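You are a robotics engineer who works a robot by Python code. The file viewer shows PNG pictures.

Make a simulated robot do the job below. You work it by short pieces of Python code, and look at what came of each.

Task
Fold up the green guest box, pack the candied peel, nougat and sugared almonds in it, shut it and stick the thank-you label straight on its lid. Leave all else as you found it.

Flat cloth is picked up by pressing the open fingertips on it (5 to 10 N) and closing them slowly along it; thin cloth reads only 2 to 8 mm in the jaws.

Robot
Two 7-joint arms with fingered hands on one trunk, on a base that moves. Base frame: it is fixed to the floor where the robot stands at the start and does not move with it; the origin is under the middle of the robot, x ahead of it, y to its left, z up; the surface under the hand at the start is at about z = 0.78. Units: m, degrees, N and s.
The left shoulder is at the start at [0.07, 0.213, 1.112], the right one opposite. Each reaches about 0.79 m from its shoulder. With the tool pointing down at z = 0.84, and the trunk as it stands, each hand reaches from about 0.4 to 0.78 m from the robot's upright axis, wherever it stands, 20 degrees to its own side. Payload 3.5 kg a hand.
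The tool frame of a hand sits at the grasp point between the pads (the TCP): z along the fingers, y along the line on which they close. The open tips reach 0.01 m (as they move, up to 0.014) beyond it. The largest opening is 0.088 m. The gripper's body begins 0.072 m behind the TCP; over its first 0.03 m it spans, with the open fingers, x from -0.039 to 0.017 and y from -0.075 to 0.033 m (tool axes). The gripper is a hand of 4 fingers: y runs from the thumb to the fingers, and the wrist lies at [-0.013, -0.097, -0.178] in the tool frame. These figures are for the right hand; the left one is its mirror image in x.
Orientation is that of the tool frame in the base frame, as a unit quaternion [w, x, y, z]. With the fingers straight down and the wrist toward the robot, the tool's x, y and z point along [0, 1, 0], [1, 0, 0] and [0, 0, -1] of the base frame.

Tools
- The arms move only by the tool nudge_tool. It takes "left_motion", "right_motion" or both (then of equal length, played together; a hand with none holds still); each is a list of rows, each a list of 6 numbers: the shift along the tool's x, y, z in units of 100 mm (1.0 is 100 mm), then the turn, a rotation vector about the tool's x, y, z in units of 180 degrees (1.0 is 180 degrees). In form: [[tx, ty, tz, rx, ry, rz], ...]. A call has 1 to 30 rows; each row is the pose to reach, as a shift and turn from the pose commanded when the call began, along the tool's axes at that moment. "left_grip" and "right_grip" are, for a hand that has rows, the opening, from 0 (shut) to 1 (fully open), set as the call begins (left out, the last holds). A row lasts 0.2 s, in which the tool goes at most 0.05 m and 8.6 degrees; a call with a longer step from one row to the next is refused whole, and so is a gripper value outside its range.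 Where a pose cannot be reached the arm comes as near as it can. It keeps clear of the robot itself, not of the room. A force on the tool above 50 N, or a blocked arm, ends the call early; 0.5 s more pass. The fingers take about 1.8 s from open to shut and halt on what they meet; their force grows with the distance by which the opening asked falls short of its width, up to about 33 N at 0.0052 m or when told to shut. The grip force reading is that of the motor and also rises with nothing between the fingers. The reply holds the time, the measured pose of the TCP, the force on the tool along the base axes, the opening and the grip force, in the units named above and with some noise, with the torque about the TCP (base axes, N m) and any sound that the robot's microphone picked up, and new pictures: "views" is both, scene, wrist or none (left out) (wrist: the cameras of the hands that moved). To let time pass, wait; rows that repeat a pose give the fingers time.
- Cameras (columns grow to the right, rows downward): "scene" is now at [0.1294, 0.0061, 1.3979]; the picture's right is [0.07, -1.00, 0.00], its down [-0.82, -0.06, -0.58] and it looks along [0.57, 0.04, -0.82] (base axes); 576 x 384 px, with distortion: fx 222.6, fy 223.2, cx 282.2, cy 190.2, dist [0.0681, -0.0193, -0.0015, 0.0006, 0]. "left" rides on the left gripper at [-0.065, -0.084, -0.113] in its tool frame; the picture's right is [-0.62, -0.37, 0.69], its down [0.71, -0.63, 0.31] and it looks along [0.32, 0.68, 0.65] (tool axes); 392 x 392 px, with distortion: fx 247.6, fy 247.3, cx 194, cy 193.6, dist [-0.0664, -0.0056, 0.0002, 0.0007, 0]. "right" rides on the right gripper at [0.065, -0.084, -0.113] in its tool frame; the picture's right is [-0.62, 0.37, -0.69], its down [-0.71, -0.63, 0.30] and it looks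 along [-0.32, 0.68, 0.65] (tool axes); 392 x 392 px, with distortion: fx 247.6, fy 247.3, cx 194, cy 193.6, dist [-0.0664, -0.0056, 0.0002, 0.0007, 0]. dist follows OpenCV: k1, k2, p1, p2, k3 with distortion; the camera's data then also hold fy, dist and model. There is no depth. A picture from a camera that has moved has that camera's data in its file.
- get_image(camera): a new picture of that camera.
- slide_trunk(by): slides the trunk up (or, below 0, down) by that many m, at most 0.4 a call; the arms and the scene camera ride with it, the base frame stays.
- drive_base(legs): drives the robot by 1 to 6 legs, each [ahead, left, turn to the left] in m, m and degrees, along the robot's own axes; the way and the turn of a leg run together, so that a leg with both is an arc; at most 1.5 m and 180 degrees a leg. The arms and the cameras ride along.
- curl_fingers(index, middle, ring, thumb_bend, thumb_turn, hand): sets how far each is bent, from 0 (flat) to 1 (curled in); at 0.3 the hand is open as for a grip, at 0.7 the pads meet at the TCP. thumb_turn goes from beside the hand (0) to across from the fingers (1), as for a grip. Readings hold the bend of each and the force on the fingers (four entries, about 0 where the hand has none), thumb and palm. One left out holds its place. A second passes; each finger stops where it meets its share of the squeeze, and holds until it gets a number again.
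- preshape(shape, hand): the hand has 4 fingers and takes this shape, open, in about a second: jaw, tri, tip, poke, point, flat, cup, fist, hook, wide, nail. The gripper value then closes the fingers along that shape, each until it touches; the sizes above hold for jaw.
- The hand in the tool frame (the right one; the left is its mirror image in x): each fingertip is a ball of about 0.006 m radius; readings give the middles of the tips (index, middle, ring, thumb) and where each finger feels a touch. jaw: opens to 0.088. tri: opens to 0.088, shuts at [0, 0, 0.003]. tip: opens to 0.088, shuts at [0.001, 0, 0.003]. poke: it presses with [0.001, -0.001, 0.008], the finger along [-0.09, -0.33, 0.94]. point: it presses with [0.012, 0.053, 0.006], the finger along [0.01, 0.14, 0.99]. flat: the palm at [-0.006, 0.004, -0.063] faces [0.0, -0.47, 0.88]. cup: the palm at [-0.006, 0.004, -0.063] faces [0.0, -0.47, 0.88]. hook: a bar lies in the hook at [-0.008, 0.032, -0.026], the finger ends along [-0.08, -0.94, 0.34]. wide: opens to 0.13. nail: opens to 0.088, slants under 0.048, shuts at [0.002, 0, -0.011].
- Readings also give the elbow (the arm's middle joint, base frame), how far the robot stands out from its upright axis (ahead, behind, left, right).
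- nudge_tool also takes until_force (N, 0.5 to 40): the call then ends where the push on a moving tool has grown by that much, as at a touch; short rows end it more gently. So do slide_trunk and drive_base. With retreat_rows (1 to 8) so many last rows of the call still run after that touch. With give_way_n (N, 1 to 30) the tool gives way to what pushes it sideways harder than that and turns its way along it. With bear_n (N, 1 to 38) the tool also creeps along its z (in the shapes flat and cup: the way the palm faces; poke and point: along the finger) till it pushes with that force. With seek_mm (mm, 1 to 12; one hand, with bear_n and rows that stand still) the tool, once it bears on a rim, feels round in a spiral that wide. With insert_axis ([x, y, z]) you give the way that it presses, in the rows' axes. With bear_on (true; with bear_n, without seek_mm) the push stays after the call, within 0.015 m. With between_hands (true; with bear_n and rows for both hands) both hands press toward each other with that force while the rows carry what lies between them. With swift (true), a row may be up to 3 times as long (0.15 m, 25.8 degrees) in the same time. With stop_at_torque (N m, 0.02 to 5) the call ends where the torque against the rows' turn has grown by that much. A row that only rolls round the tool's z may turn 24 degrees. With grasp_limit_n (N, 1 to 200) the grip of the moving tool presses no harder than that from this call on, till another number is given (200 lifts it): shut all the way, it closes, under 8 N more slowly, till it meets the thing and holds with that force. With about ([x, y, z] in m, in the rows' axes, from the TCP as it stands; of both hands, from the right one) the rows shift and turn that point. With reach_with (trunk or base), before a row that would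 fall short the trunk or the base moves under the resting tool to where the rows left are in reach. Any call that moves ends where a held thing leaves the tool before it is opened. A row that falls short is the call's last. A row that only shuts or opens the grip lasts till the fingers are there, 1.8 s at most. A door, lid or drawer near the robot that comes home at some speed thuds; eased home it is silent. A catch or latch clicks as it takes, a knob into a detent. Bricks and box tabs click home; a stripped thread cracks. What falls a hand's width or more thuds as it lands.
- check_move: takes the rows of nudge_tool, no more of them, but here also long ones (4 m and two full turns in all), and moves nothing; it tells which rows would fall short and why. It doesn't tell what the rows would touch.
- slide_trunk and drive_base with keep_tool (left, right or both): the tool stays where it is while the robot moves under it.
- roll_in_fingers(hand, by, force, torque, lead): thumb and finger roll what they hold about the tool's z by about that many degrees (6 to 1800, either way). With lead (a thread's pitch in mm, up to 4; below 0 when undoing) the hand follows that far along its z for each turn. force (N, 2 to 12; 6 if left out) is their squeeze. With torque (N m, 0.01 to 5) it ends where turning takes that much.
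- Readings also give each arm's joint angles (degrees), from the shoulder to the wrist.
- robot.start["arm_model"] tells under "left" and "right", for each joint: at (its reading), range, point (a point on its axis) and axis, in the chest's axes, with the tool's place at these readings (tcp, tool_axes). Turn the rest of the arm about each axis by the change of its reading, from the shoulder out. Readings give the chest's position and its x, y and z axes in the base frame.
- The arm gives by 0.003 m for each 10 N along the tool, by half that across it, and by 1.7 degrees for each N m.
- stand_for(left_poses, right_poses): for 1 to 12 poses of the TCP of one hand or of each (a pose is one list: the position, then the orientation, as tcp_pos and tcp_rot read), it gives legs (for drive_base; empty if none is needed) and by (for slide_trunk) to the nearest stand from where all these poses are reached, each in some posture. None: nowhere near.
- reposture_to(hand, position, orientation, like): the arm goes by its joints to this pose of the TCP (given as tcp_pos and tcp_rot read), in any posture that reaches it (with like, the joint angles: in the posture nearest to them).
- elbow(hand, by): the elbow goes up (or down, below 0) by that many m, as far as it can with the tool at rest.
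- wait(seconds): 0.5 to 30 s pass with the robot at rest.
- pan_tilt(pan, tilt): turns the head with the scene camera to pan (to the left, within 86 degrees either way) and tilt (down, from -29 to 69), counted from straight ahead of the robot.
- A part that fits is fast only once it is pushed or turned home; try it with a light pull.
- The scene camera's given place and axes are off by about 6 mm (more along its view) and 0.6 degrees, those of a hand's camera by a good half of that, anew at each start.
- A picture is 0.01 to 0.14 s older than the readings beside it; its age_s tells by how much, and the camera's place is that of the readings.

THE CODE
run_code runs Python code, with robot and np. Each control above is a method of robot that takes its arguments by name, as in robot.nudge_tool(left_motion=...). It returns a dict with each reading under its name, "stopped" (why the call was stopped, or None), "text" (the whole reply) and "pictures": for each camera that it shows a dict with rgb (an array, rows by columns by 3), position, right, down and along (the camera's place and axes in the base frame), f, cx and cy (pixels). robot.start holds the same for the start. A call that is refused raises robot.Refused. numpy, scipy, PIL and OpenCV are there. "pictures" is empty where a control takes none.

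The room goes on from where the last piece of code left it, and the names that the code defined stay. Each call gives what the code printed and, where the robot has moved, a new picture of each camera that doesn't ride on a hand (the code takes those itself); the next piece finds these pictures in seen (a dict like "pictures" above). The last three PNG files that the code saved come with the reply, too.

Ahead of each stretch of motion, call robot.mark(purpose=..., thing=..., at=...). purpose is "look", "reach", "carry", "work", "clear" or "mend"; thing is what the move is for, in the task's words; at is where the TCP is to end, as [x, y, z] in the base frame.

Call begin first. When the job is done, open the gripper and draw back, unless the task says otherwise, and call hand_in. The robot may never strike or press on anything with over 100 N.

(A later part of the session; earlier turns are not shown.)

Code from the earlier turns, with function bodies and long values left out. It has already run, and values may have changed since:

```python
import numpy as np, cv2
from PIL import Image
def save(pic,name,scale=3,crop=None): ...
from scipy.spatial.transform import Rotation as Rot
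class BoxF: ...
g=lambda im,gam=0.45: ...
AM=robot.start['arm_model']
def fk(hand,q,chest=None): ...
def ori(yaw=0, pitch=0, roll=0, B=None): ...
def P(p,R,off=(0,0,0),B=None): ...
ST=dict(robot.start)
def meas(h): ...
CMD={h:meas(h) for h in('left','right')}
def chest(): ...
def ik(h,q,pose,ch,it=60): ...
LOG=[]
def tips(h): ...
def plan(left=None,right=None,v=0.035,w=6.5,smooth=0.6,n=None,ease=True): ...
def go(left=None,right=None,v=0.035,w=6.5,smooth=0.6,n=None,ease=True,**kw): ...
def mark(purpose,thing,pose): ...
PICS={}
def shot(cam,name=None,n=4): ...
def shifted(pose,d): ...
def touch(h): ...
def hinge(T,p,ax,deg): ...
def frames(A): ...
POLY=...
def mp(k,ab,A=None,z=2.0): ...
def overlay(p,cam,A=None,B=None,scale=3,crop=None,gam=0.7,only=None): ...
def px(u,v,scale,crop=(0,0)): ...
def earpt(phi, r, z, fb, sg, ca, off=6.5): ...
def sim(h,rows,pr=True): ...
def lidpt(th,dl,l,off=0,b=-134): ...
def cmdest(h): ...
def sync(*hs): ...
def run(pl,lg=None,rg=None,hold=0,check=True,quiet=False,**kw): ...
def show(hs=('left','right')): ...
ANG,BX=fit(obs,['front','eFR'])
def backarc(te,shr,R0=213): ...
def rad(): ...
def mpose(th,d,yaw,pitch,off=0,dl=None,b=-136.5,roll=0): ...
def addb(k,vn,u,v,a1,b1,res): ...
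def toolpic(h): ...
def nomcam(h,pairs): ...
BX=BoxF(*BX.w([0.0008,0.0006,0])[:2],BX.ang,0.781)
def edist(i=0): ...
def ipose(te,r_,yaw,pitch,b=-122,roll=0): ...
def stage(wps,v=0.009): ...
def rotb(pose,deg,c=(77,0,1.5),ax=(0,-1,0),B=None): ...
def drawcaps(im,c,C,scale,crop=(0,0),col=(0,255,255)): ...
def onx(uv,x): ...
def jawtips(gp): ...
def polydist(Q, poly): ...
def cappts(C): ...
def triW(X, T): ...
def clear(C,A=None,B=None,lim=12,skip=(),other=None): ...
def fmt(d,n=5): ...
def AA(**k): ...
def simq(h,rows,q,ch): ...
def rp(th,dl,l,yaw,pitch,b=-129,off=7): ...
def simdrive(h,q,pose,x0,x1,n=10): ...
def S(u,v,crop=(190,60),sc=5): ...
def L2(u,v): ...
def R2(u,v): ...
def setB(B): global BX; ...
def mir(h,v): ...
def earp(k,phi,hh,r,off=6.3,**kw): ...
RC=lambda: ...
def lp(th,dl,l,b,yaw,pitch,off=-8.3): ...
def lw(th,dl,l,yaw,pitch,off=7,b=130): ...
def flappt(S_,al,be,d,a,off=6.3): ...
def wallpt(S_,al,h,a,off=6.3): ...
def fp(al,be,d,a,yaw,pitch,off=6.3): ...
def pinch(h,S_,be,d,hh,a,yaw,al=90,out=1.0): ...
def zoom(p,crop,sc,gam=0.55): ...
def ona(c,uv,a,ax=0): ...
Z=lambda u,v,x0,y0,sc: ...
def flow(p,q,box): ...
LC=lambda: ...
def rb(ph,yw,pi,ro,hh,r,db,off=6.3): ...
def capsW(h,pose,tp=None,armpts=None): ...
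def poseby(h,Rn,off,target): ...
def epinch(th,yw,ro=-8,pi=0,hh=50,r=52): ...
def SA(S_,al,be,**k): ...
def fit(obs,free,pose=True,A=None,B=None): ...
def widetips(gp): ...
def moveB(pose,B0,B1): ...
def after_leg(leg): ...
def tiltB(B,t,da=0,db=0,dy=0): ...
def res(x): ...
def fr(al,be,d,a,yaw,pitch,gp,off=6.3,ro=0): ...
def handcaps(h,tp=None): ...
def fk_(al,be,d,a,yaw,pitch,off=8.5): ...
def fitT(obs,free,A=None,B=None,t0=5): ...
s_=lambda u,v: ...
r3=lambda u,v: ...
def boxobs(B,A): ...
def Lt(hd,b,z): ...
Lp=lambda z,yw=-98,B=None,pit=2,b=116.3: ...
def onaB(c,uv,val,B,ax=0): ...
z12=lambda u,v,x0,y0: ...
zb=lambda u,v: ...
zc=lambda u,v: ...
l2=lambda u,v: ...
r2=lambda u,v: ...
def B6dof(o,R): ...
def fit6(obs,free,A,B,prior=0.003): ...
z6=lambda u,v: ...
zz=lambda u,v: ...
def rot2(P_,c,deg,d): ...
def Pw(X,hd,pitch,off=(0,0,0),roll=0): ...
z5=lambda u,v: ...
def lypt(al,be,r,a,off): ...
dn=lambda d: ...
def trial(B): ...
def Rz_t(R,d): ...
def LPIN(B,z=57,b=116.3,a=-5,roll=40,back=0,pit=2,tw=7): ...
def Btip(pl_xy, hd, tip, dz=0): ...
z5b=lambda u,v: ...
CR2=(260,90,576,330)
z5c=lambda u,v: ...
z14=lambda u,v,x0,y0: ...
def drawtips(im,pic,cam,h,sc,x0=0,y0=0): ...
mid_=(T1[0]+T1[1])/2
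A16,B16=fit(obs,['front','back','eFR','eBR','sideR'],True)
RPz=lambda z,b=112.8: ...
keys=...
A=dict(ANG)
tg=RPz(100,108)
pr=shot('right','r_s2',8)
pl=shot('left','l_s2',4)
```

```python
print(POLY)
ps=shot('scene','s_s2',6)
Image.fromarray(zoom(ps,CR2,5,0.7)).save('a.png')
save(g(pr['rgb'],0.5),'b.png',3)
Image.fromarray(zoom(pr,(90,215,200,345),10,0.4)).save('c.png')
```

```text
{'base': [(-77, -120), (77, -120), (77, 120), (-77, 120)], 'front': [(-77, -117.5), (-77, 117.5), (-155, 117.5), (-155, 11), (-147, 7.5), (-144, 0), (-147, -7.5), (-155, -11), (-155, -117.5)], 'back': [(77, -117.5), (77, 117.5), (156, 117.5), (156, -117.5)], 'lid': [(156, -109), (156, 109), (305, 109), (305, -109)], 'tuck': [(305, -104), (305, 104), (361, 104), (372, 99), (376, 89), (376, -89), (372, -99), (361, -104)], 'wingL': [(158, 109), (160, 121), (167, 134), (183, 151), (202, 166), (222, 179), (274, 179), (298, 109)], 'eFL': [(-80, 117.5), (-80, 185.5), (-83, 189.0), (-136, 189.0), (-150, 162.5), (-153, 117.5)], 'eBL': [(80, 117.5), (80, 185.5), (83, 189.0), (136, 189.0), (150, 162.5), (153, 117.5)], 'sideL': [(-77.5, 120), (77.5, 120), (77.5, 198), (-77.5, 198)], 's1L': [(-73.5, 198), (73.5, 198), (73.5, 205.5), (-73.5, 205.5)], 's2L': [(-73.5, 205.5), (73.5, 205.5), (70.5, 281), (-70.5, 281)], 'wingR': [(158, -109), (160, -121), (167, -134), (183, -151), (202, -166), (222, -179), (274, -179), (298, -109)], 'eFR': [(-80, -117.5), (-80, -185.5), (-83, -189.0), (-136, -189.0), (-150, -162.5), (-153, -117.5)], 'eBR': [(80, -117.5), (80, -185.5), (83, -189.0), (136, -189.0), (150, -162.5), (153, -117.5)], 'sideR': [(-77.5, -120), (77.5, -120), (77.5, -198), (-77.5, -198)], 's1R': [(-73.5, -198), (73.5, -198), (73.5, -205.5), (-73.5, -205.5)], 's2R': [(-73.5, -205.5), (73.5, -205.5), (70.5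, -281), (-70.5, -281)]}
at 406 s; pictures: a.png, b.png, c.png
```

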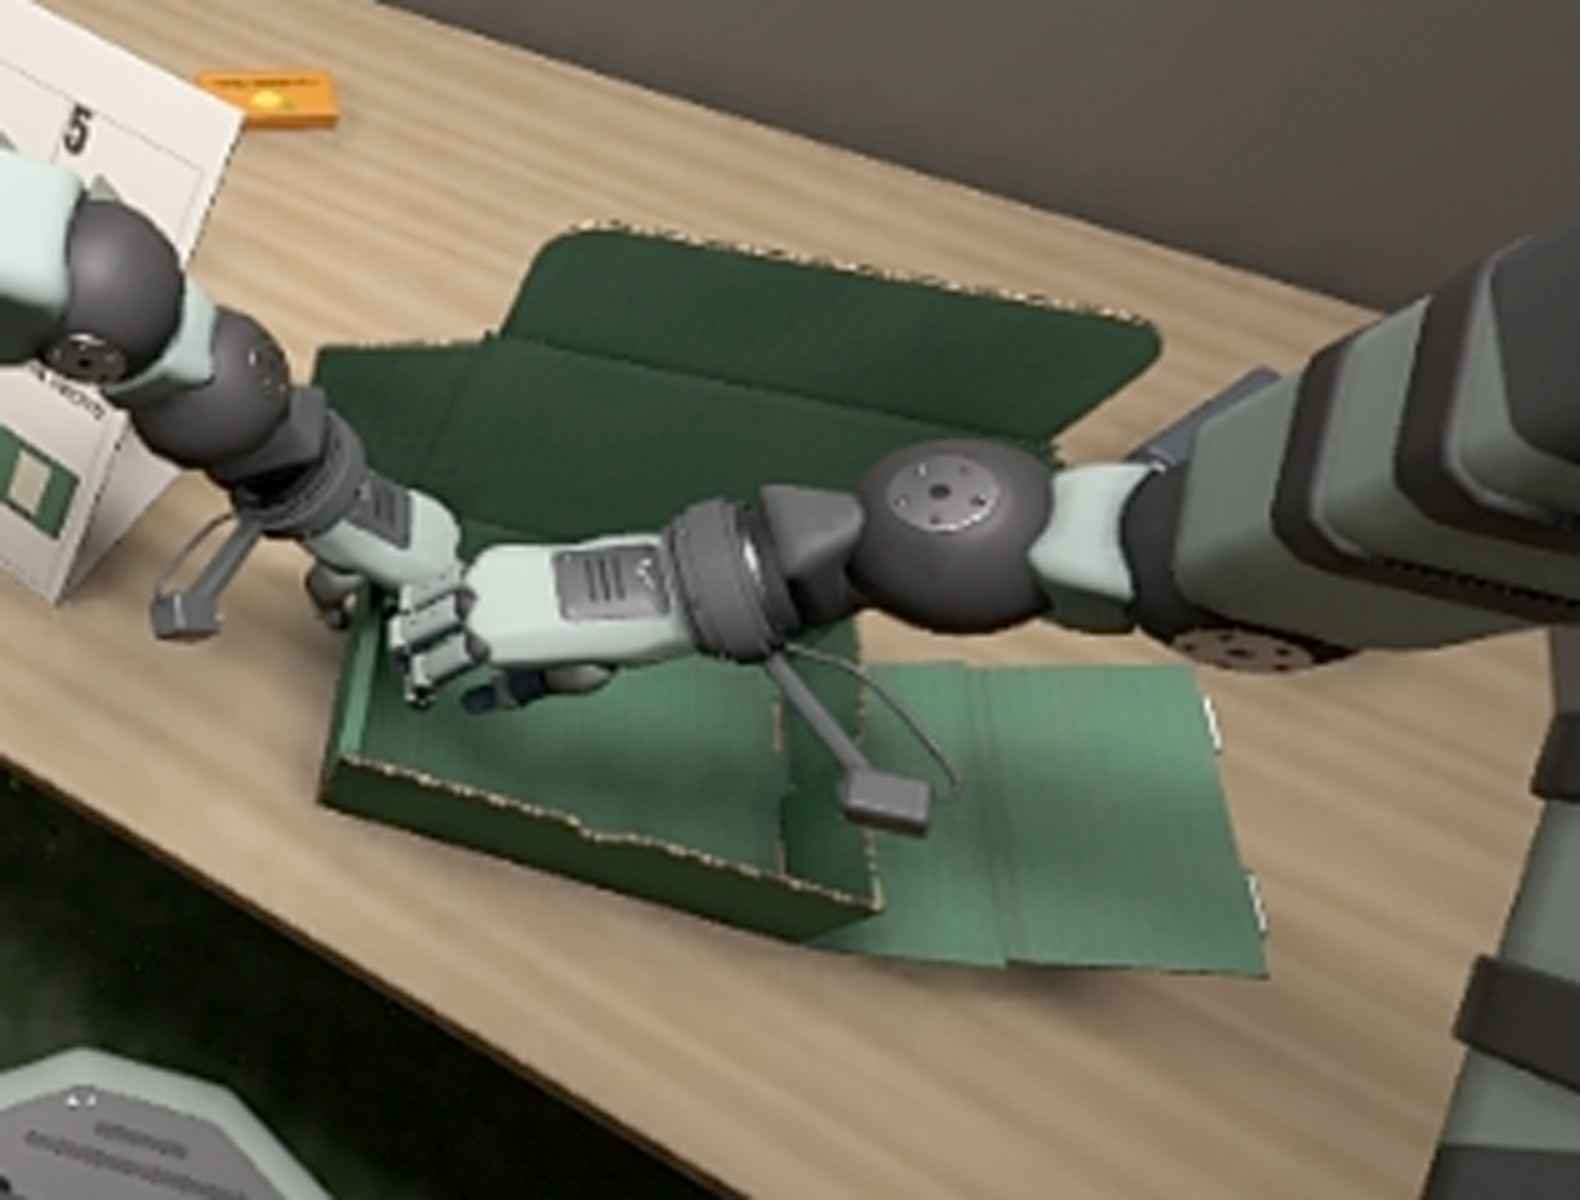

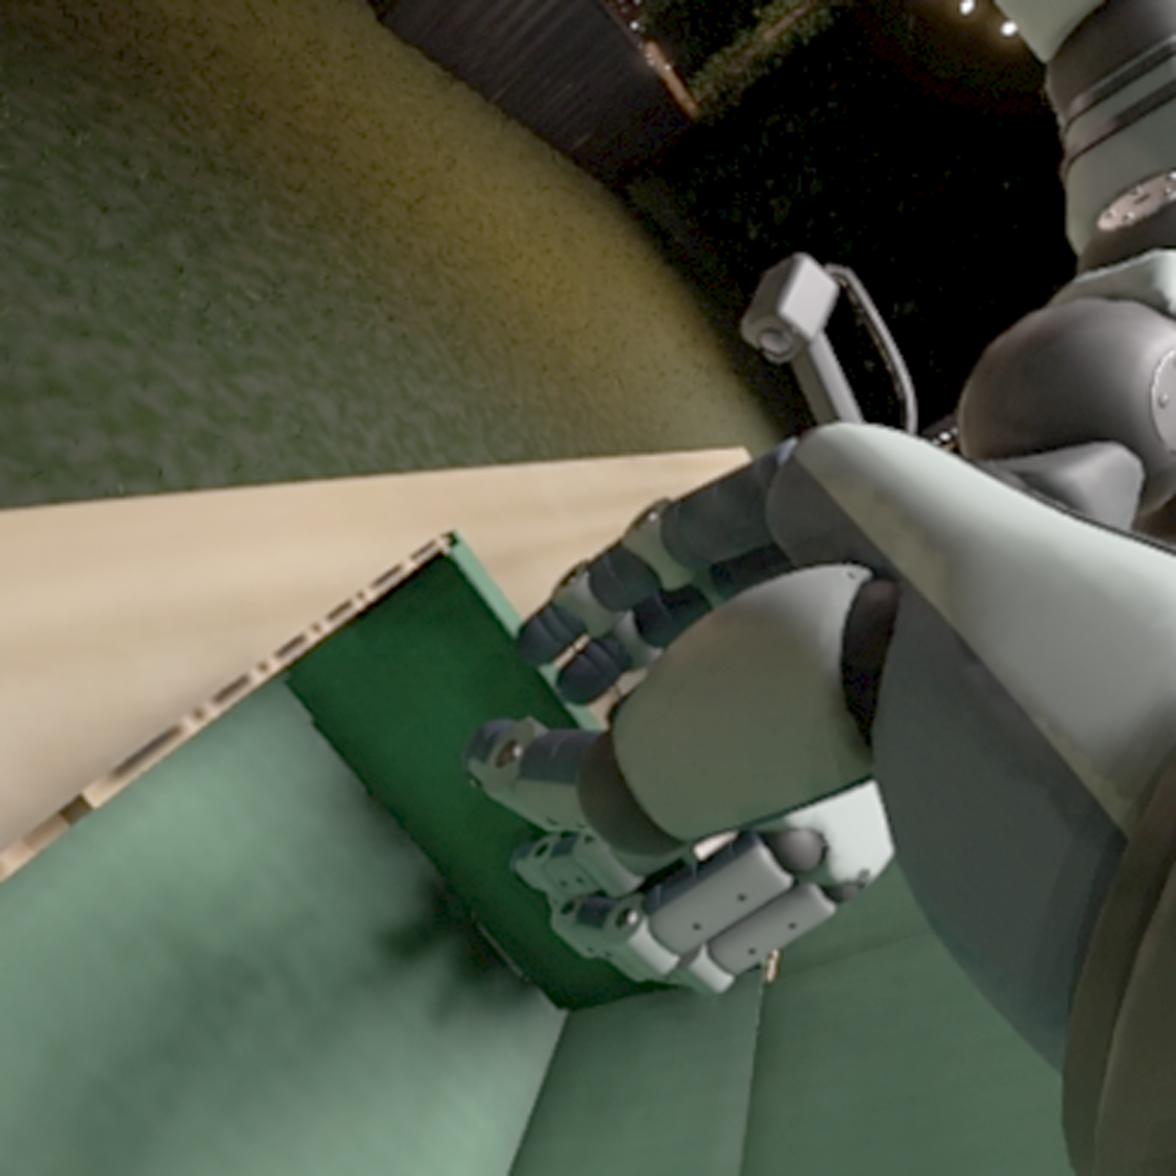

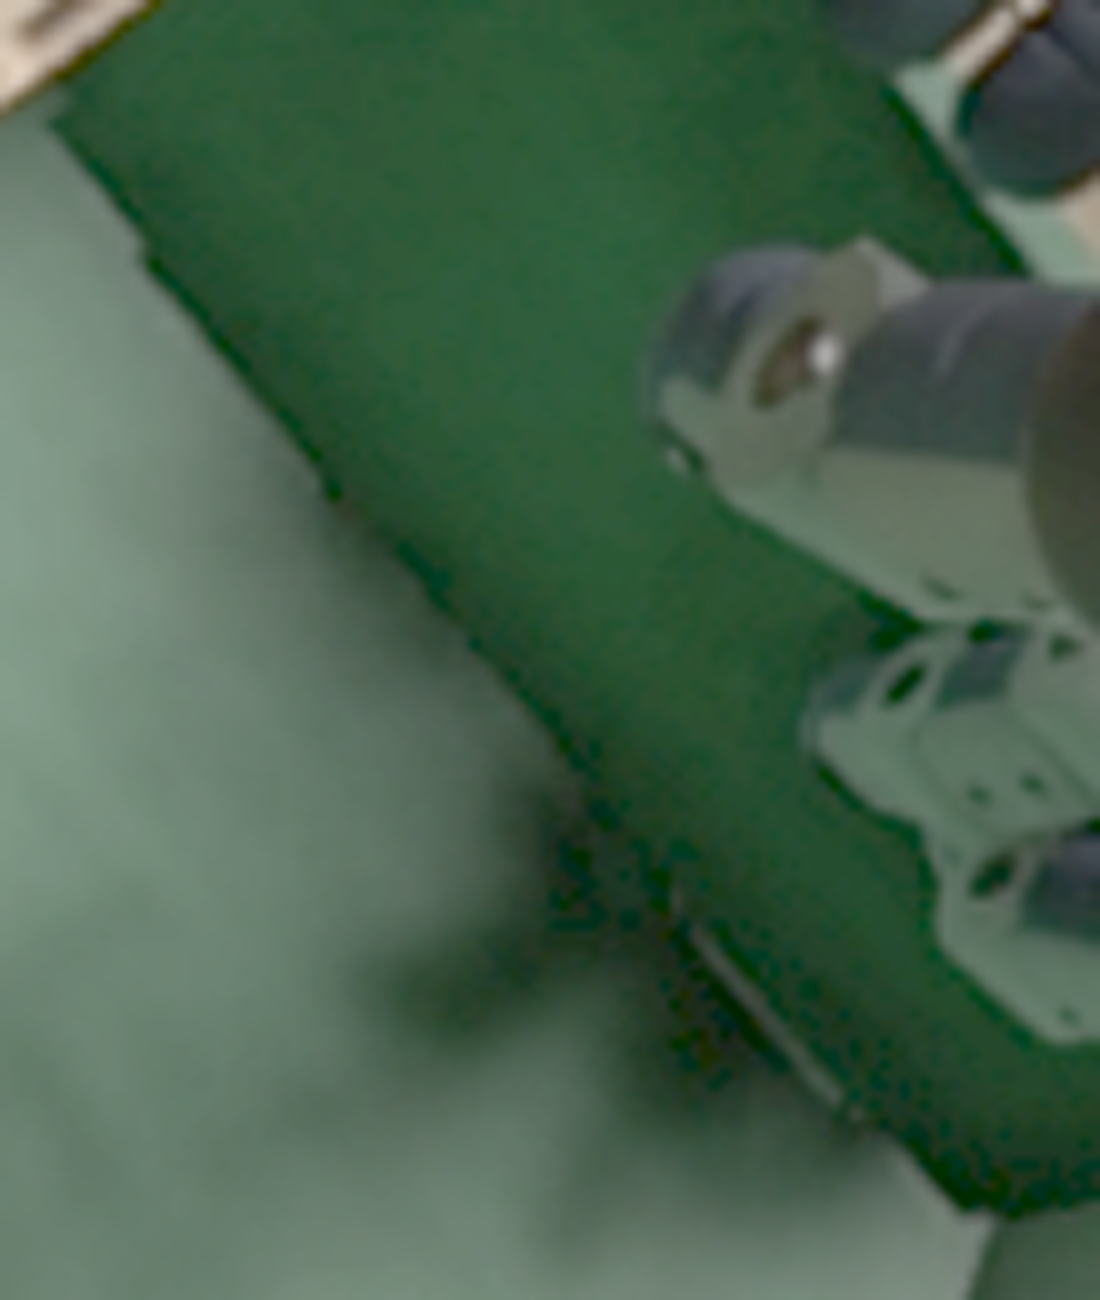

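```python
print([ (l['time_s'],x) for l in LOG for x in l.get('text','').split('\n') if any(w in x.lower() for w in('click','thud','sound','heard','crack'))])
pl=PICS['l_s2']; pr=PICS['r_s2']; ps=PICS['s_s2']
A=dict(ANG); A.update(s1L=88,s2L=90)
obs=[(ps,'scene','base',(-77,120,0),z5c(318,801)),(ps,'scene','front',(-155,-117.5,0),z5c(882,908)),(ps,'scene','front',(-155,117.5,0),z5c(340,757)),
(ps,'scene','s2R',(-70.5,-281),z5c(1267,975)),(ps,'scene','s2R',(70.5,-281),z5c(1192,668)),(ps,'scene','sideR',(-77.5,-198),z5c(1003,967)),(ps,'scene','sideR',(77.5,-198),z5c(962,661)),
(ps,'scene','wingL',(274,179),z5c(318,351)),(ps,'scene','lid',(305,109),z5c(488,333)),(ps,'scene','lid',(305,-109),z5c(1060,442)),
(pl,'left','base',(-77.5,121,0),r3(1092,535)),(pl,'left','base',(77.5,121,0),r3(596,902)),(pl,'left','sideL',(-77.5,198,0),r3(925,320)),(pl,'left','sideL',(77.5,198,0),r3(335,893)),
(pl,'left','front',(-155,-117.5),r3(531,27)),
(pr,'right','sideL',(-77.5,198,0),r3(455,531))]
Af,Bf=fit(obs,['front','back','sideR','lid','sideL'],True,A,BoxF(0.43,0.18,10))
print(Bf.o,Bf.ang)
A6,B6=fit6(obs,['front','back','sideR','lid','sideL'],Af,Bf)
print(Rot.from_matrix(Bf.R.T@B6.R).as_rotvec(degrees=True))
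Image.fromarray(overlay(ps,'scene',Af,Bf,5,CR2)).save('a.png')
Image.fromarray(overlay(pl,'left',Af,Bf,3)).save('b.png')
Image.fromarray(overlay(pr,'right',Af,Bf,3)).save('c.png')
```

```text
[]
fit {'front': 89.8, 'back': 99.3, 'sideR': 37.0, 'lid': -11.3, 'sideL': 90.7} dpose [4.7 4.7 4.2] res [1.1 1.3 2.3 0.9 0.4 0.7 0.5 0.5 0.3 0.5 1.7 1.4 2.4 2.3 3.  4.4]
[0.43385489 0.18546475 0.78      ] 14.205915375625407
fit {'front': 90.1, 'back': 107.4, 'sideR': 38.7, 'lid': -24.8, 'sideL': 89.5} o [0.4333 0.186  0.7805] res [0.8 1.1 2.7 0.4 0.3 0.1 0.2 1.  1.7 1.  1.8 1.1 0.5 0.8 1.9 2.2]
[ 0.91949071  0.0213186  -0.10528323]
at 406 s; pictures: a.png, b.png, c.png
```

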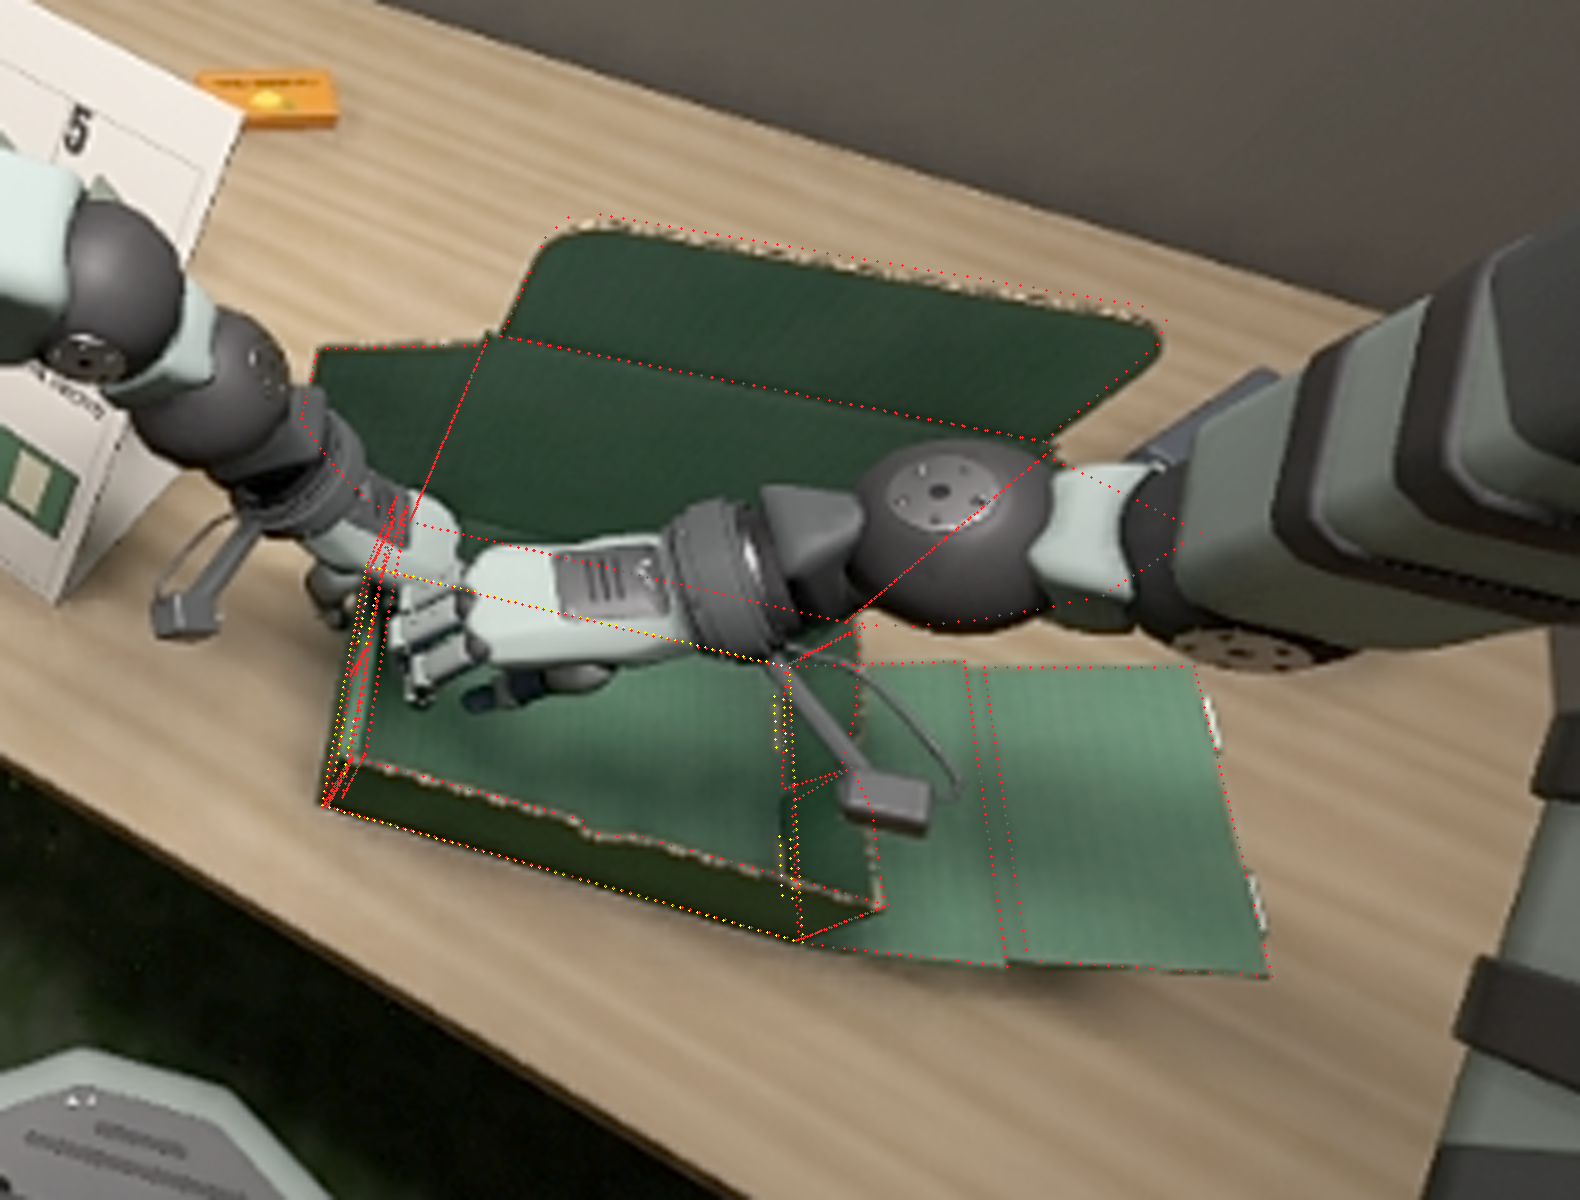

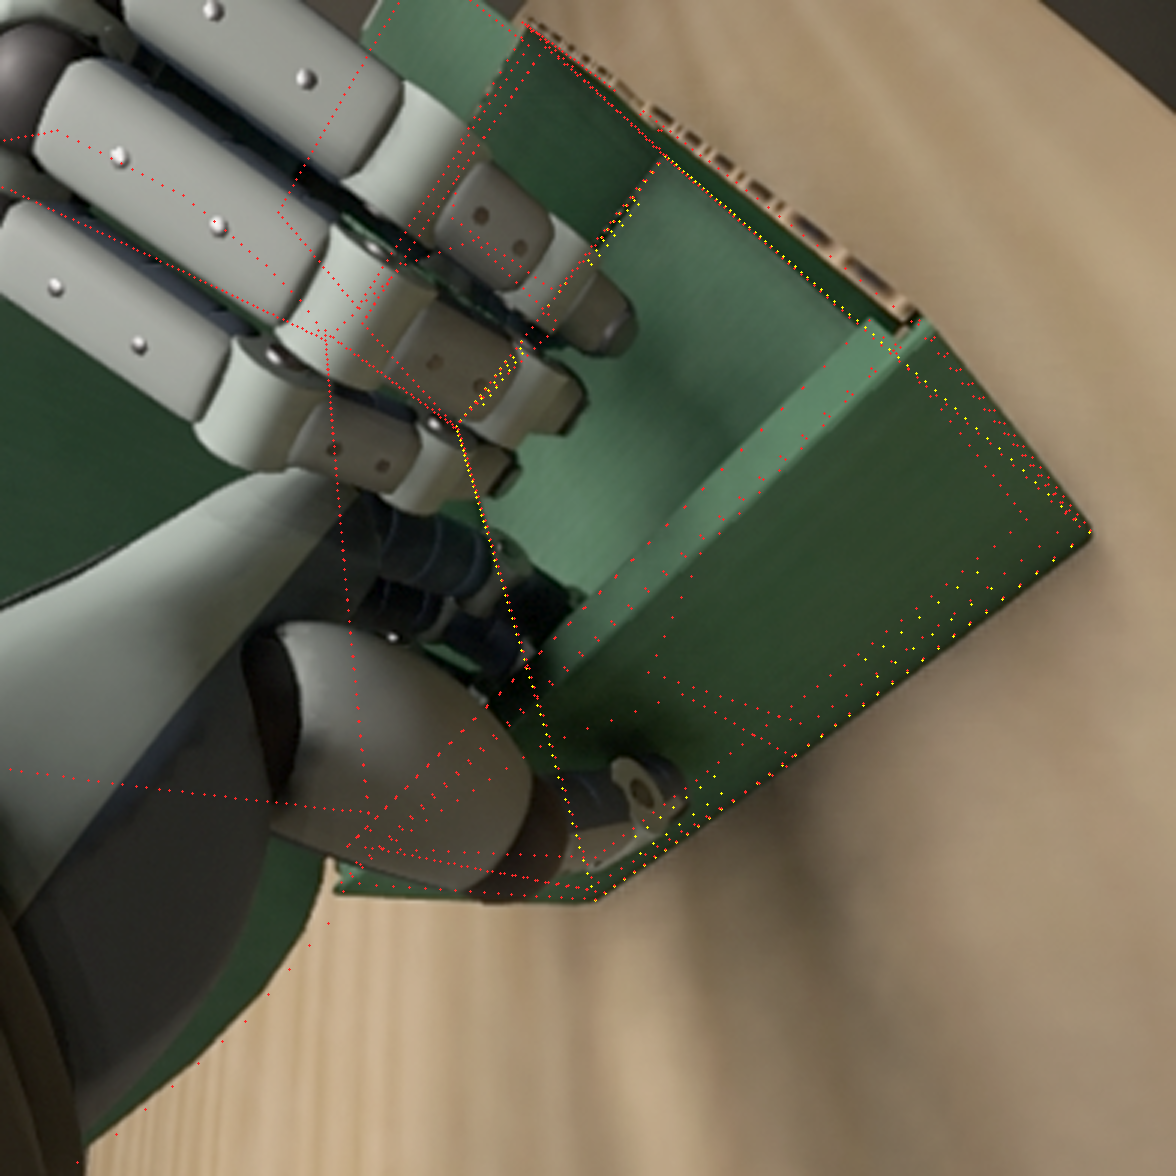

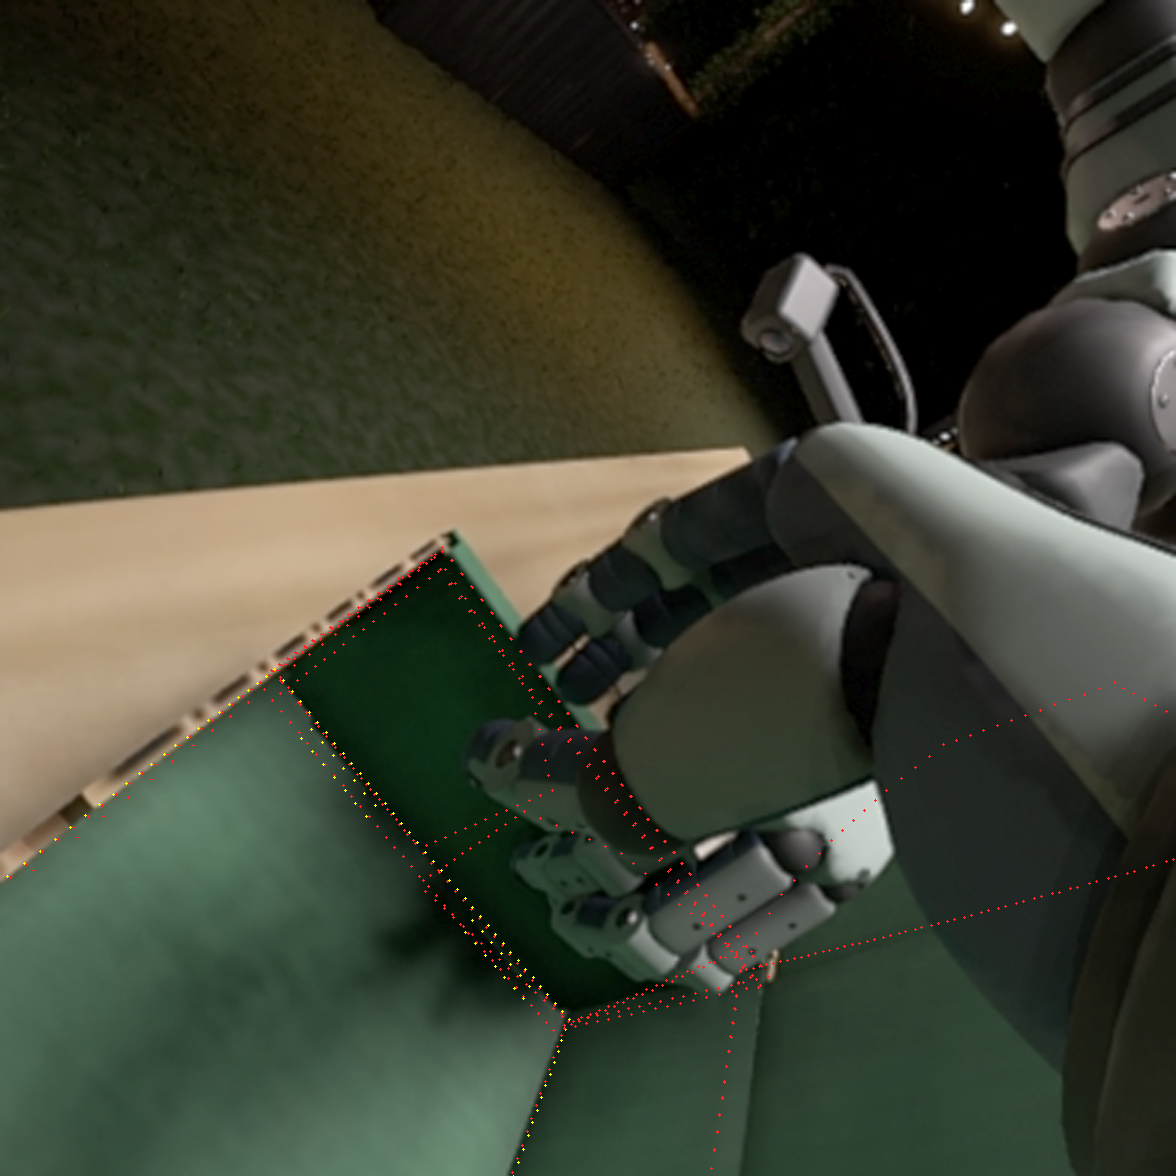

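```python
A=dict(ANG); A.update(s1L=88,s2L=91,back=90.0,front=90.0)
Af,Bf=fit(obs,['sideR','lid'],True,A,Bf)
setB(BoxF(Bf.o[0],Bf.o[1],Bf.ang)); ANG.update(Af); ANG['sideL']=90
print(BX.o,BX.ang,ANG)
print(boxobs(BX,ANG))
def evalpath(h,steps,q=None,ch=None,other=None,skip=()):
    q=ST[h+'_joint angles'] if q is None else q; ch=ch or chest(); lo,hi=np.array(AM[h]['range']).T
    for pose,tp,A,nm in steps:
        q,e=ik(h,q,pose,ch,120); pts=fk(h,q,ch)[2]
        d=clear(capsW(h,pose,tp,pts),A,None,10,skip,other)
        print(nm,'e%.4f'%e,'mg',round(np.minimum(q-lo,hi-q).min()),q.round().astype(int),'ymin %.3f'%pts[3:6,1].min(),fmt(d,5))
    return q
seq=[(37,0,74,-45,35,25,.3,9,15),(48,3,66,-35,45,22,.4,6.3,10),(60,8,58,-22,60,18,.5,6.3,4),(76,14,58,-14,70,22,.68,6.3,0),(90,19,60,-10,78,26,.68,6.3,0),(91,42,62,-6,82,27,.68,6.3,0),(91,66,61,-6,85,28,.53,6.3,0),(91,90,59,-6,86,27,.53,6.3,0)]
q=evalpath('right',[(P([-50,-100,150],ori(60,15)),widetips(.3),ANG,'via')]+[(fr(*p),widetips(p[6]),SA('R',p[0],p[1]),str(p)) for p in seq])
st=[]
for be,d,hh in [(113,54,50),(128,50,50),(146,43,47),(163,37,45),(178,28,50)]:
    p,gp,pt_=pinch('right','R',be,d,hh,0,86,out=0.3); st.append((p,jawtips(gp),SA('R',90,be),'pinch %d g%.2f pitch %.0f'%(be,gp,pt_)))
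q=evalpath('right',st,q)
print(np.array(AM['right']['range']).tolist(),np.array(AM['left']['range']).tolist())
```

```text
fit {'sideR': 37.0, 'lid': 3.4} dpose [ 0.  -0.3  0. ] res [1.1 1.4 2.4 1.1 0.6 0.9 0.6 1.2 0.4 0.6 1.3 1.3 2.8 2.4 3.2 4.2]
[0.43395082 0.18514312 0.78      ] 14.232402987439517 {'front': 90.0, 'back': 90.0, 'lid': np.float64(3.4193401066887934), 'tuck': 0.0, 'wingL': 0.20536136237388125, 'wingR': 1.4070075884976654, 'eFL': 90.0, 'eFR': 90, 'eBL': 90.0, 'eBR': 89, 'sideL': 90, 'sideR': np.float64(37.01979254708915), 's1L': 88, 's1R': 0.0, 's2L': 91, 's2R': 0.0}
{}
via e0.0000 mg 15 [147  23 -48 129 -65 -21 -91] ymin -0.106 
(37, 0, 74, -45, 35, 25, 0.3, 9, 15) e0.0000 mg 14 [147  63 -56  95 -70 -30 -68] ymin -0.272 wall/fore:-5 s2R/idx3:-1 wall/fore1:-1 s2R/idx2:1
(48, 3, 66, -35, 45, 22, 0.4, 6.3, 10) e0.0002 mg 14 [145  55 -54  98 -70 -34 -73] ymin -0.254 s2R/idx3:-6 s2R/idx2:-6 s2R/mid2:3 s2R/mid3:4 wall/fore:14
(60, 8, 58, -22, 60, 18, 0.5, 6.3, 4) e0.0001 mg 15 [142  47 -47  96 -69 -39 -79] ymin -0.228 s2R/idx2:-6 s2R/idx3:-4 s2R/mid2:2 s2R/mid3:3 s2R/idx1:5
(76, 14, 58, -14, 70, 22, 0.68, 6.3, 0) e0.0000 mg 13 [139  47 -40  96 -71 -43 -83] ymin -0.209 s2R/idx3:0 s2R/idx2:4 s2R/mid3:4 s2R/mid2:8 s2R/ring3:10
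(90, 19, 60, -10, 78, 26, 0.68, 6.3, 0) e0.0000 mg 13 [134  47 -30  94 -71 -47 -83] ymin -0.180 s2R/idx3:0 s2R/mid3:2 s2R/ring3:7 s2R/idx2:8
(91, 42, 62, -6, 82, 27, 0.68, 6.3, 0) e0.0000 mg 14 [129  45 -24  94 -70 -46 -84] ymin -0.155 s2R/idx3:0 s2R/mid3:1 s2R/ring3:5
(91, 66, 61, -6, 85, 28, 0.53, 6.3, 0) e0.0000 mg 14 [123  43 -19  93 -70 -45 -86] ymin -0.132 s2R/mid3:0 s2R/idx3:0 s2R/ring3:3 sideR/th3:6 s1R/th3:7
(91, 90, 59, -6, 86, 27, 0.53, 6.3, 0) e0.0000 mg 15 [118  42 -17  92 -69 -43 -88] ymin -0.123 sideR/th3:-0 s2R/mid3:-0 s2R/idx3:0 eFR/th3:1 sideR/th2:2
pinch 113 g0.65 pitch 15 e0.0000 mg 20 [122  31 -24  97 -64 -36 -91] ymin -0.095 s2R/mid3:-1 s2R/idx3:-1 sideR/th2:0 sideR/th3:0 s1R/th2:1
pinch 128 g0.54 pitch 6 e0.0002 mg 26 [124  23 -27 101 -58 -31 -93] ymin -0.070 sideR/th2:-2 s1R/th2:-1 s2R/mid3:-1 s2R/idx3:-0 s1R/th1:-0
pinch 146 g0.38 pitch 2 e0.0000 mg 28 [125  20 -29 102 -56 -29 -93] ymin -0.061 s1R/th1:-2 sideR/th1:-2 sideR/th2:-2 s1R/th2:-1 s2R/mid3:-1
pinch 163 g0.24 pitch 2 e0.0001 mg 28 [124  20 -29 102 -56 -29 -93] ymin -0.064 sideR/th1:-2 s1R/th1:-1 s2R/ring3:-1 s2R/mid3:-1 s2R/idx3:0
pinch 178 g0.13 pitch 1 e0.0001 mg 28 [125  20 -30 102 -56 -30 -93] ymin -0.066 s2R/ring3:-2 s2R/mid3:-0 sideR/th3:0 s2R/idx3:0 sideR/th2:1
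[[-66.0, 170.0], [-23.0, 147.0], [-147.0, 147.0], [2.0, 144.0], [-84.0, 84.0], [-115.0, 115.0], [-172.0, 172.0]] [[-66.0, 170.0], [-23.0, 147.0], [-147.0, 147.0], [2.0, 144.0], [-84.0, 84.0], [-115.0, 115.0], [-172.0, 172.0]]
at 406 s; pictures: none, as the robot has not moved
```

```python
def frt(al,be,d,a,yaw,pitch,gp,ro=0,gap=0):
    A=SA('R',al,be); off=6.3
    for _ in range(8):
        p=fr(al,be,d,a,yaw,pitch,gp,off,ro); dd=clear(capsW('right',p,widetips(gp)),A,None,40)
        m=min(v for k,v in dd.items() if k[0]=='s2R'); 
        if abs(m-gap)<0.15: break
        off+=(gap-m)
    return p,off
def evseq(seq,q=None):
    st=[]
    for p in seq:
        ps_,off=frt(*p); st.append((ps_,widetips(p[6]),SA('R',p[0],p[1]),str(p)+' off%.0f'%off))
    return evalpath('right',st,q),st
q0=evalpath('right',[(P([-50,-100,150],ori(60,15)),widetips(.3),ANG,'via')])
seq=[(37,0,72,-8,25,8,.6,16),(48,2,70,-8,36,10,.6,13),(60,6,67,-10,50,13,.68,9),(76,14,62,-12,66,20,.68,3),(90,19,60,-10,78,26,.68,0)]
q,st=evseq(seq,q0)
seq=[(37,0,72,-8,35,5,.6,10),(48,2,70,-8,44,8,.6,8),(60,6,67,-10,55,12,.68,5)]
q,st=evseq(seq,q0)
# left press options
for a,b,yaw,pt_ in [(-20,30,-78,0),(-25,10,-70,5),(-20,20,-60,0),(-20,20,-83,0)]:
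    gp=0.19; LPp=P([a,b,4.8+3],ori(yaw,pt_),[0,0,jawtips(gp)[1][2]])
    evalpath('left',[(LPp,jawtips(gp),SA('R',91,90),str((a,b,yaw,pt_)))],skip=('base','table'))
print('left now',BX.b(meas('left')[0])*1000, Rot.from_matrix(ori(0,0).T@meas('left')[1]).as_rotvec(degrees=True))
for b,yaw,pt_,a in [(-112,-88,16,-47),(-112,-75,16,-47),(-112,-60,20,-47),(-112,-88,25,47),(-112,-100,20,45)]:
    evalpath('left',[(P([a,b,87],ori(yaw,pt_),mir('left',mid_)),widetips(.12),SA('R',90,180),'strip '+str((a,b,yaw,pt_)))])
```

```text
via e0.0000 mg 15 [147  23 -48 129 -65 -21 -91] ymin -0.106 
(37, 0, 72, -8, 25, 8, 0.6, 16) off11 e0.0003 mg 23 [142  48 -54 100 -61 -23 -59] ymin -0.240 s2R/idx2:-0 s2R/idx3:0
(48, 2, 70, -8, 36, 10, 0.6, 13) off10 e0.0000 mg 20 [143  45 -54 100 -64 -29 -63] ymin -0.234 s2R/idx2:-0 s2R/idx3:0
(60, 6, 67, -10, 50, 13, 0.68, 9) off8 e0.0001 mg 16 [143  43 -52  99 -68 -35 -70] ymin -0.226 s2R/idx2:-0 s2R/idx3:0 s2R/mid2:9 s2R/mid3:9
(76, 14, 62, -12, 66, 20, 0.68, 3) off6 e0.0000 mg 13 [140  44 -44  98 -71 -40 -79] ymin -0.205 s2R/idx3:0 s2R/idx2:3 s2R/mid3:5 s2R/mid2:9
(90, 19, 60, -10, 78, 26, 0.68, 0) off6 e0.0000 mg 11 [133  46 -31  94 -73 -46 -82] ymin -0.181 s2R/idx3:0 s2R/mid3:2 s2R/ring3:7 s2R/idx2:8
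(37, 0, 72, -8, 35, 5, 0.6, 10) off15 e0.0003 mg 24 [140  45 -52  96 -60 -27 -65] ymin -0.239 s2R/idx2:-0 s2R/idx3:1
(48, 2, 70, -8, 44, 8, 0.6, 8) off12 e0.0000 mg 20 [142  43 -52  97 -64 -32 -69] ymin -0.233 s2R/idx2:-0 s2R/idx3:1
(60, 6, 67, -10, 55, 12, 0.68, 5) off8 e0.0000 mg 16 [142  42 -51  97 -68 -36 -74] ymin -0.225 s2R/idx2:-0 s2R/idx3:0 s2R/mid2:8 s2R/mid3:8
(-20, 30, -78, 0) e0.0000 mg 25 [ 93   2  65  94  29   6 -79] ymin 0.302 
(-25, 10, -70, 5) e0.0000 mg 25 [ 90   2  66  97  26  17 -74] ymin 0.289 
(-20, 20, -60, 0) e0.0000 mg 22 [ 93  -1  67  97  36  21 -60] ymin 0.278 
(-20, 20, -83, 0) e0.0001 mg 23 [ 93   0  65  91  28   1 -83] ymin 0.294 
left now [ 11.55134018 118.55581378  53.3       ] [-3.13565922e+00  5.54941306e-02  8.34603847e+01]
strip (-47, -112, -88, 16) e0.0000 mg 14 [ 92  -9  73  85  20   1 -84] ymin 0.217 s1R/mid3:-0 s1R/idx3:0 s2R/mid3:2 s2R/idx3:2 s1R/ring3:3
strip (-47, -112, -75, 16) e0.0000 mg 13 [ 93 -10  74  91  23  18 -73] ymin 0.206 s1R/mid3:0 s1R/idx3:0 s2R/mid3:2 s2R/idx3:2 sideR/idx3:3
strip (-47, -112, -60, 20) e0.0001 mg 11 [ 90 -12  74  97  27  39 -62] ymin 0.191 s1R/idx3:0 s1R/mid3:1 s2R/mid3:2 sideR/idx3:2 s2R/idx3:2
strip (47, -112, -88, 25) e0.0000 mg 14 [ 85  -9  72  63  10 -16 -95] ymin 0.260 lid/fore1:-30 lid/wrist:-28 tuck/fore1:-21 lid/ring_:-17 tuck/wrist:-16
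strip (45, -112, -100, 20) e0.0000 mg 6 [  88  -17   69   46   15  -36 -100] ymin 0.253 tuck/fore1:-45 lid/fore1:-44 tuck/fore:-36 lid/wrist:-33 lid/ring_:-30
at 406 s; pictures: none, as the robot has not moved
```

```python
for p in [(37,0,72,0,10,8,.6,12),(37,0,72,0,15,12,.6,8),(37,0,72,0,20,15,.5,8),(37,0,72,5,5,15,.5,8),(37,0,72,5,25,5,.6,6)]:
    q,st=evseq([p],q0); print(fk('right',q,chest())[2][3:6].round(3).tolist())
seq=[(37,0,72,3,15,12,.6,9),(48,2,70,0,28,12,.6,9),(60,6,67,-5,45,13,.68,7),(76,14,62,-10,64,20,.68,3),(90,19,60,-10,78,26,.68,0)]
q,st=evseq(seq,q0)
```

```text
(37, 0, 72, 0, 10, 8, 0.6, 12) off13 e0.0002 mg 26 [144  42 -57 114 -58  -4 -59] ymin -0.203 s2R/idx2:-0 s2R/idx3:1
[[0.301, -0.116, 1.27], [0.32, -0.203, 1.066], [0.366, -0.176, 1.017]]
(37, 0, 72, 0, 15, 12, 0.6, 8) off14 e0.0000 mg 24 [144  45 -57 113 -60  -4 -67] ymin -0.211 s2R/idx2:-0 s2R/idx3:1
[[0.297, -0.128, 1.26], [0.314, -0.211, 1.053], [0.361, -0.182, 1.007]]
(37, 0, 72, 0, 20, 15, 0.5, 8) off15 e0.0000 mg 22 [143  49 -55 108 -62  -8 -69] ymin -0.223 s2R/idx2:-0 s2R/idx3:1
[[0.295, -0.141, 1.247], [0.32, -0.223, 1.041], [0.371, -0.193, 0.999]]
(37, 0, 72, 5, 5, 15, 0.5, 8) off15 e0.0001 mg 24 [144  46 -56 120 -60   9 -67] ymin -0.188 s2R/idx2:-0 s2R/idx3:1 s2R/th1:8 s2R/th2:10 s2R/idx1:10
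[[0.297, -0.129, 1.26], [0.301, -0.188, 1.044], [0.346, -0.155, 0.999]]
(37, 0, 72, 5, 25, 5, 0.6, 6) off16 e0.0002 mg 27 [141  41 -54 106 -57 -14 -65] ymin -0.213 s2R/idx2:-0 s2R/idx3:1
[[0.312, -0.106, 1.267], [0.355, -0.213, 1.076], [0.402, -0.189, 1.028]]
(37, 0, 72, 3, 15, 12, 0.6, 9) off14 e0.0000 mg 24 [144  46 -56 112 -60  -5 -66] ymin -0.212 s2R/idx2:-0 s2R/idx3:1
(48, 2, 70, 0, 28, 12, 0.6, 9) off11 e0.0000 mg 21 [145  42 -57 108 -63 -16 -67] ymin -0.218 s2R/idx2:-0 s2R/idx3:0
(60, 6, 67, -5, 45, 13, 0.68, 7) off8 e0.0000 mg 17 [144  41 -54 104 -67 -28 -72] ymin -0.217 s2R/idx2:-0 s2R/idx3:0 s2R/mid2:10
(76, 14, 62, -10, 64, 20, 0.68, 3) off6 e0.0000 mg 13 [140  43 -45 100 -71 -38 -79] ymin -0.203 s2R/idx3:0 s2R/idx2:3 s2R/mid3:6 s2R/mid2:10
(90, 19, 60, -10, 78, 26, 0.68, 0) off6 e0.0001 mg 11 [133  46 -31  94 -73 -46 -82] ymin -0.181 s2R/idx3:0 s2R/mid3:2 s2R/ring3:7 s2R/idx2:8
at 406 s; pictures: none, as the robot has not moved
```

```python
def chk(pl,tps,A=None,lim=8,skip=(),every=1):
    qs={h:np.array(ST[h+'_joint angles']) for h in('left','right')}; ch=chest(); N=len(next(iter(pl.values())))
    for i in range(N):
        C={}; s=''
        for h in('left','right'):
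            pose=pl[h][i] if h in pl else CMD[h]
            qs[h],e=ik(h,qs[h],pose,ch); pts=fk(h,qs[h],ch)[2]; lo,hi=np.array(AM[h]['range']).T
            tp=tps.get(h); tp=tp(i) if callable(tp) else tp
            C[h]=capsW(h,pose,tp,pts)
            if h in pl: s+=' %s e%.3f mg%d'%(h[0],e,np.minimum(qs[h]-lo,hi-qs[h]).min())+(' y%.3f'%pts[3:6,1].min() if h=='right' else '')
        Ai=A(i) if callable(A) else A
        if i%every==0 or i==N-1:
            print(i,s,'|',' || '.join(h[0]+': '+fmt(clear(C[h],Ai,None,lim,skip,C['left'] if h=='right' else (C['right'] if 'right' not in pl else None)),4) for h in pl))
print((BX.b(tips('left'))*1000).round(1),(BX.b(tips('right'))*1000).round(1))
R0,_=frt(37,0,72,3,15,12,.6,9,gap=9)
Rw=[shifted(CMD['right'],[0,-15,22]),P([-45,-40,140],ori(72,14,2)),P([-40,-190,150],ori(35,12,6)),shifted(R0,[0,-10,40]),R0]
gpL=0.3; offL=[0,0,jawtips(gpL)[1][2]]
Lw=[shifted(CMD['left'],[0,0,25]),shifted(CMD['left'],[0,0,52]),P([-10,75,105],ori(-80,0),offL),P([-20,22,75],ori(-78,0),offL),P([-20,20,14],ori(-78,0),offL)]
pl=plan(Lw,Rw,v=0.04,w=6.5)
chk(pl,{'left':jawtips(.3),'right':widetips(.6)})
```

```text
[[  7.3 104.3  49.5]
 [ 22.4 106.   51.3]
 [ 36.3 107.2  54.8]
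 [  9.5 133.2  50.6]] [[-48.4  94.7 101.6]
 [-34.8  98.5 100.7]
 [-20.6  98.8 104.4]
 [-39.1  67.8  95.6]]
0  l e0.000 mg40 r e0.000 mg19 y0.059 | l: s2L/ring3:1 s2L/mid3:3 s2L/idx3:4 s2L/ring2:8 || r: other palm/ring2:9
1  l e0.000 mg39 r e0.000 mg19 y0.032 | l: s2L/ring3:2 s2L/mid3:3 s1L/ring3:4 s2L/idx3:4 || r: other palm/ring3:8
2  l e0.000 mg38 r e0.000 mg20 y0.006 | l: s2L/mid3:6 s2L/ring3:6 s1L/ring3:6 s1L/mid3:7 || r: other idx1/ring3:16
3  l e0.000 mg38 r e0.000 mg19 y-0.019 | l:  || r: 
4  l e0.000 mg38 r e0.000 mg17 y-0.041 | l:  || r: 
5  l e0.000 mg38 r e0.000 mg16 y-0.063 | l:  || r: 
6  l e0.000 mg35 r e0.000 mg16 y-0.084 | l:  || r: 
7  l e0.000 mg33 r e0.000 mg17 y-0.104 | l:  || r: 
8  l e0.000 mg30 r e0.000 mg17 y-0.123 | l:  || r: 
9  l e0.000 mg28 r e0.000 mg19 y-0.140 | l:  || r: 
10  l e0.000 mg26 r e0.000 mg19 y-0.155 | l:  || r: 
11  l e0.000 mg25 r e0.000 mg19 y-0.174 | l:  || r: 
12  l e0.000 mg24 r e0.000 mg20 y-0.195 | l:  || r: 
13  l e0.000 mg23 r e0.000 mg20 y-0.215 | l:  || r: 
14  l e0.000 mg22 r e0.000 mg23 y-0.221 | l:  || r: 
15  l e0.000 mg22 r e0.000 mg26 y-0.218 | l: base/mid3:6 base/idx3:6 base/th3:6 table/mid3:7 || r:
at 406 s; pictures: none, as the robot has not moved
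```

```python
mark('reach','right side panel of the guest box',R0)
r=run(pl,lg=0.3,rg=0.6)
print(fk('right',ST['right_joint angles'],chest())[2][3:6].round(3).tolist())
ps=shot('scene','s_t0',4); pr=shot('right','r_t0',4)
Image.fromarray(overlay(ps,'scene',ANG,BX,5,CR2)).save('a.png')
Image.fromarray(overlay(pr,'right',ANG,BX,3)).save('b.png')
```

```text
t 410.5 stopped: None
  !! ['stops so far: 1']
  left tcp [-20.6  19.2  19.4] err [-0.6 -0.8  0.3] F [-0.2 -0.3  0. ] mF None w 0.026 ff [0.0, 0.0, 0.0, 0.0, 0.0, 0.1] q [ 96.  -0.  64.  94.  28.   5. -77.] elb [0.28 0.52 1.13]
     tips [[-22.7, -0.8, 15.8], [-8.9, 2.0, 16.6], [5.3, 5.5, 19.7], [-25.2, 39.4, 17.1]] touch None
  right tcp [ -38.2 -277.    71.2] err [0.9 1.  4.5] F [-0.7  0.7  0.8] mF None w 0.0788 ff [0.0, 0.0, 0.0, 0.1, 0.1, 0.0] q [145.  47. -57. 112. -59.  -5. -67.] elb [ 0.29 -0.13  1.25]
     tips [[3.7, -262.0, 78.8], [6.9, -275.5, 76.1], [9.9, -289.6, 77.4], [-81.9, -287.0, 59.3]] touch None
[[0.293, -0.136, 1.255], [0.315, -0.216, 1.047], [0.363, -0.188, 1.002]]
at 411 s; pictures: scene, a.png, b.png
```

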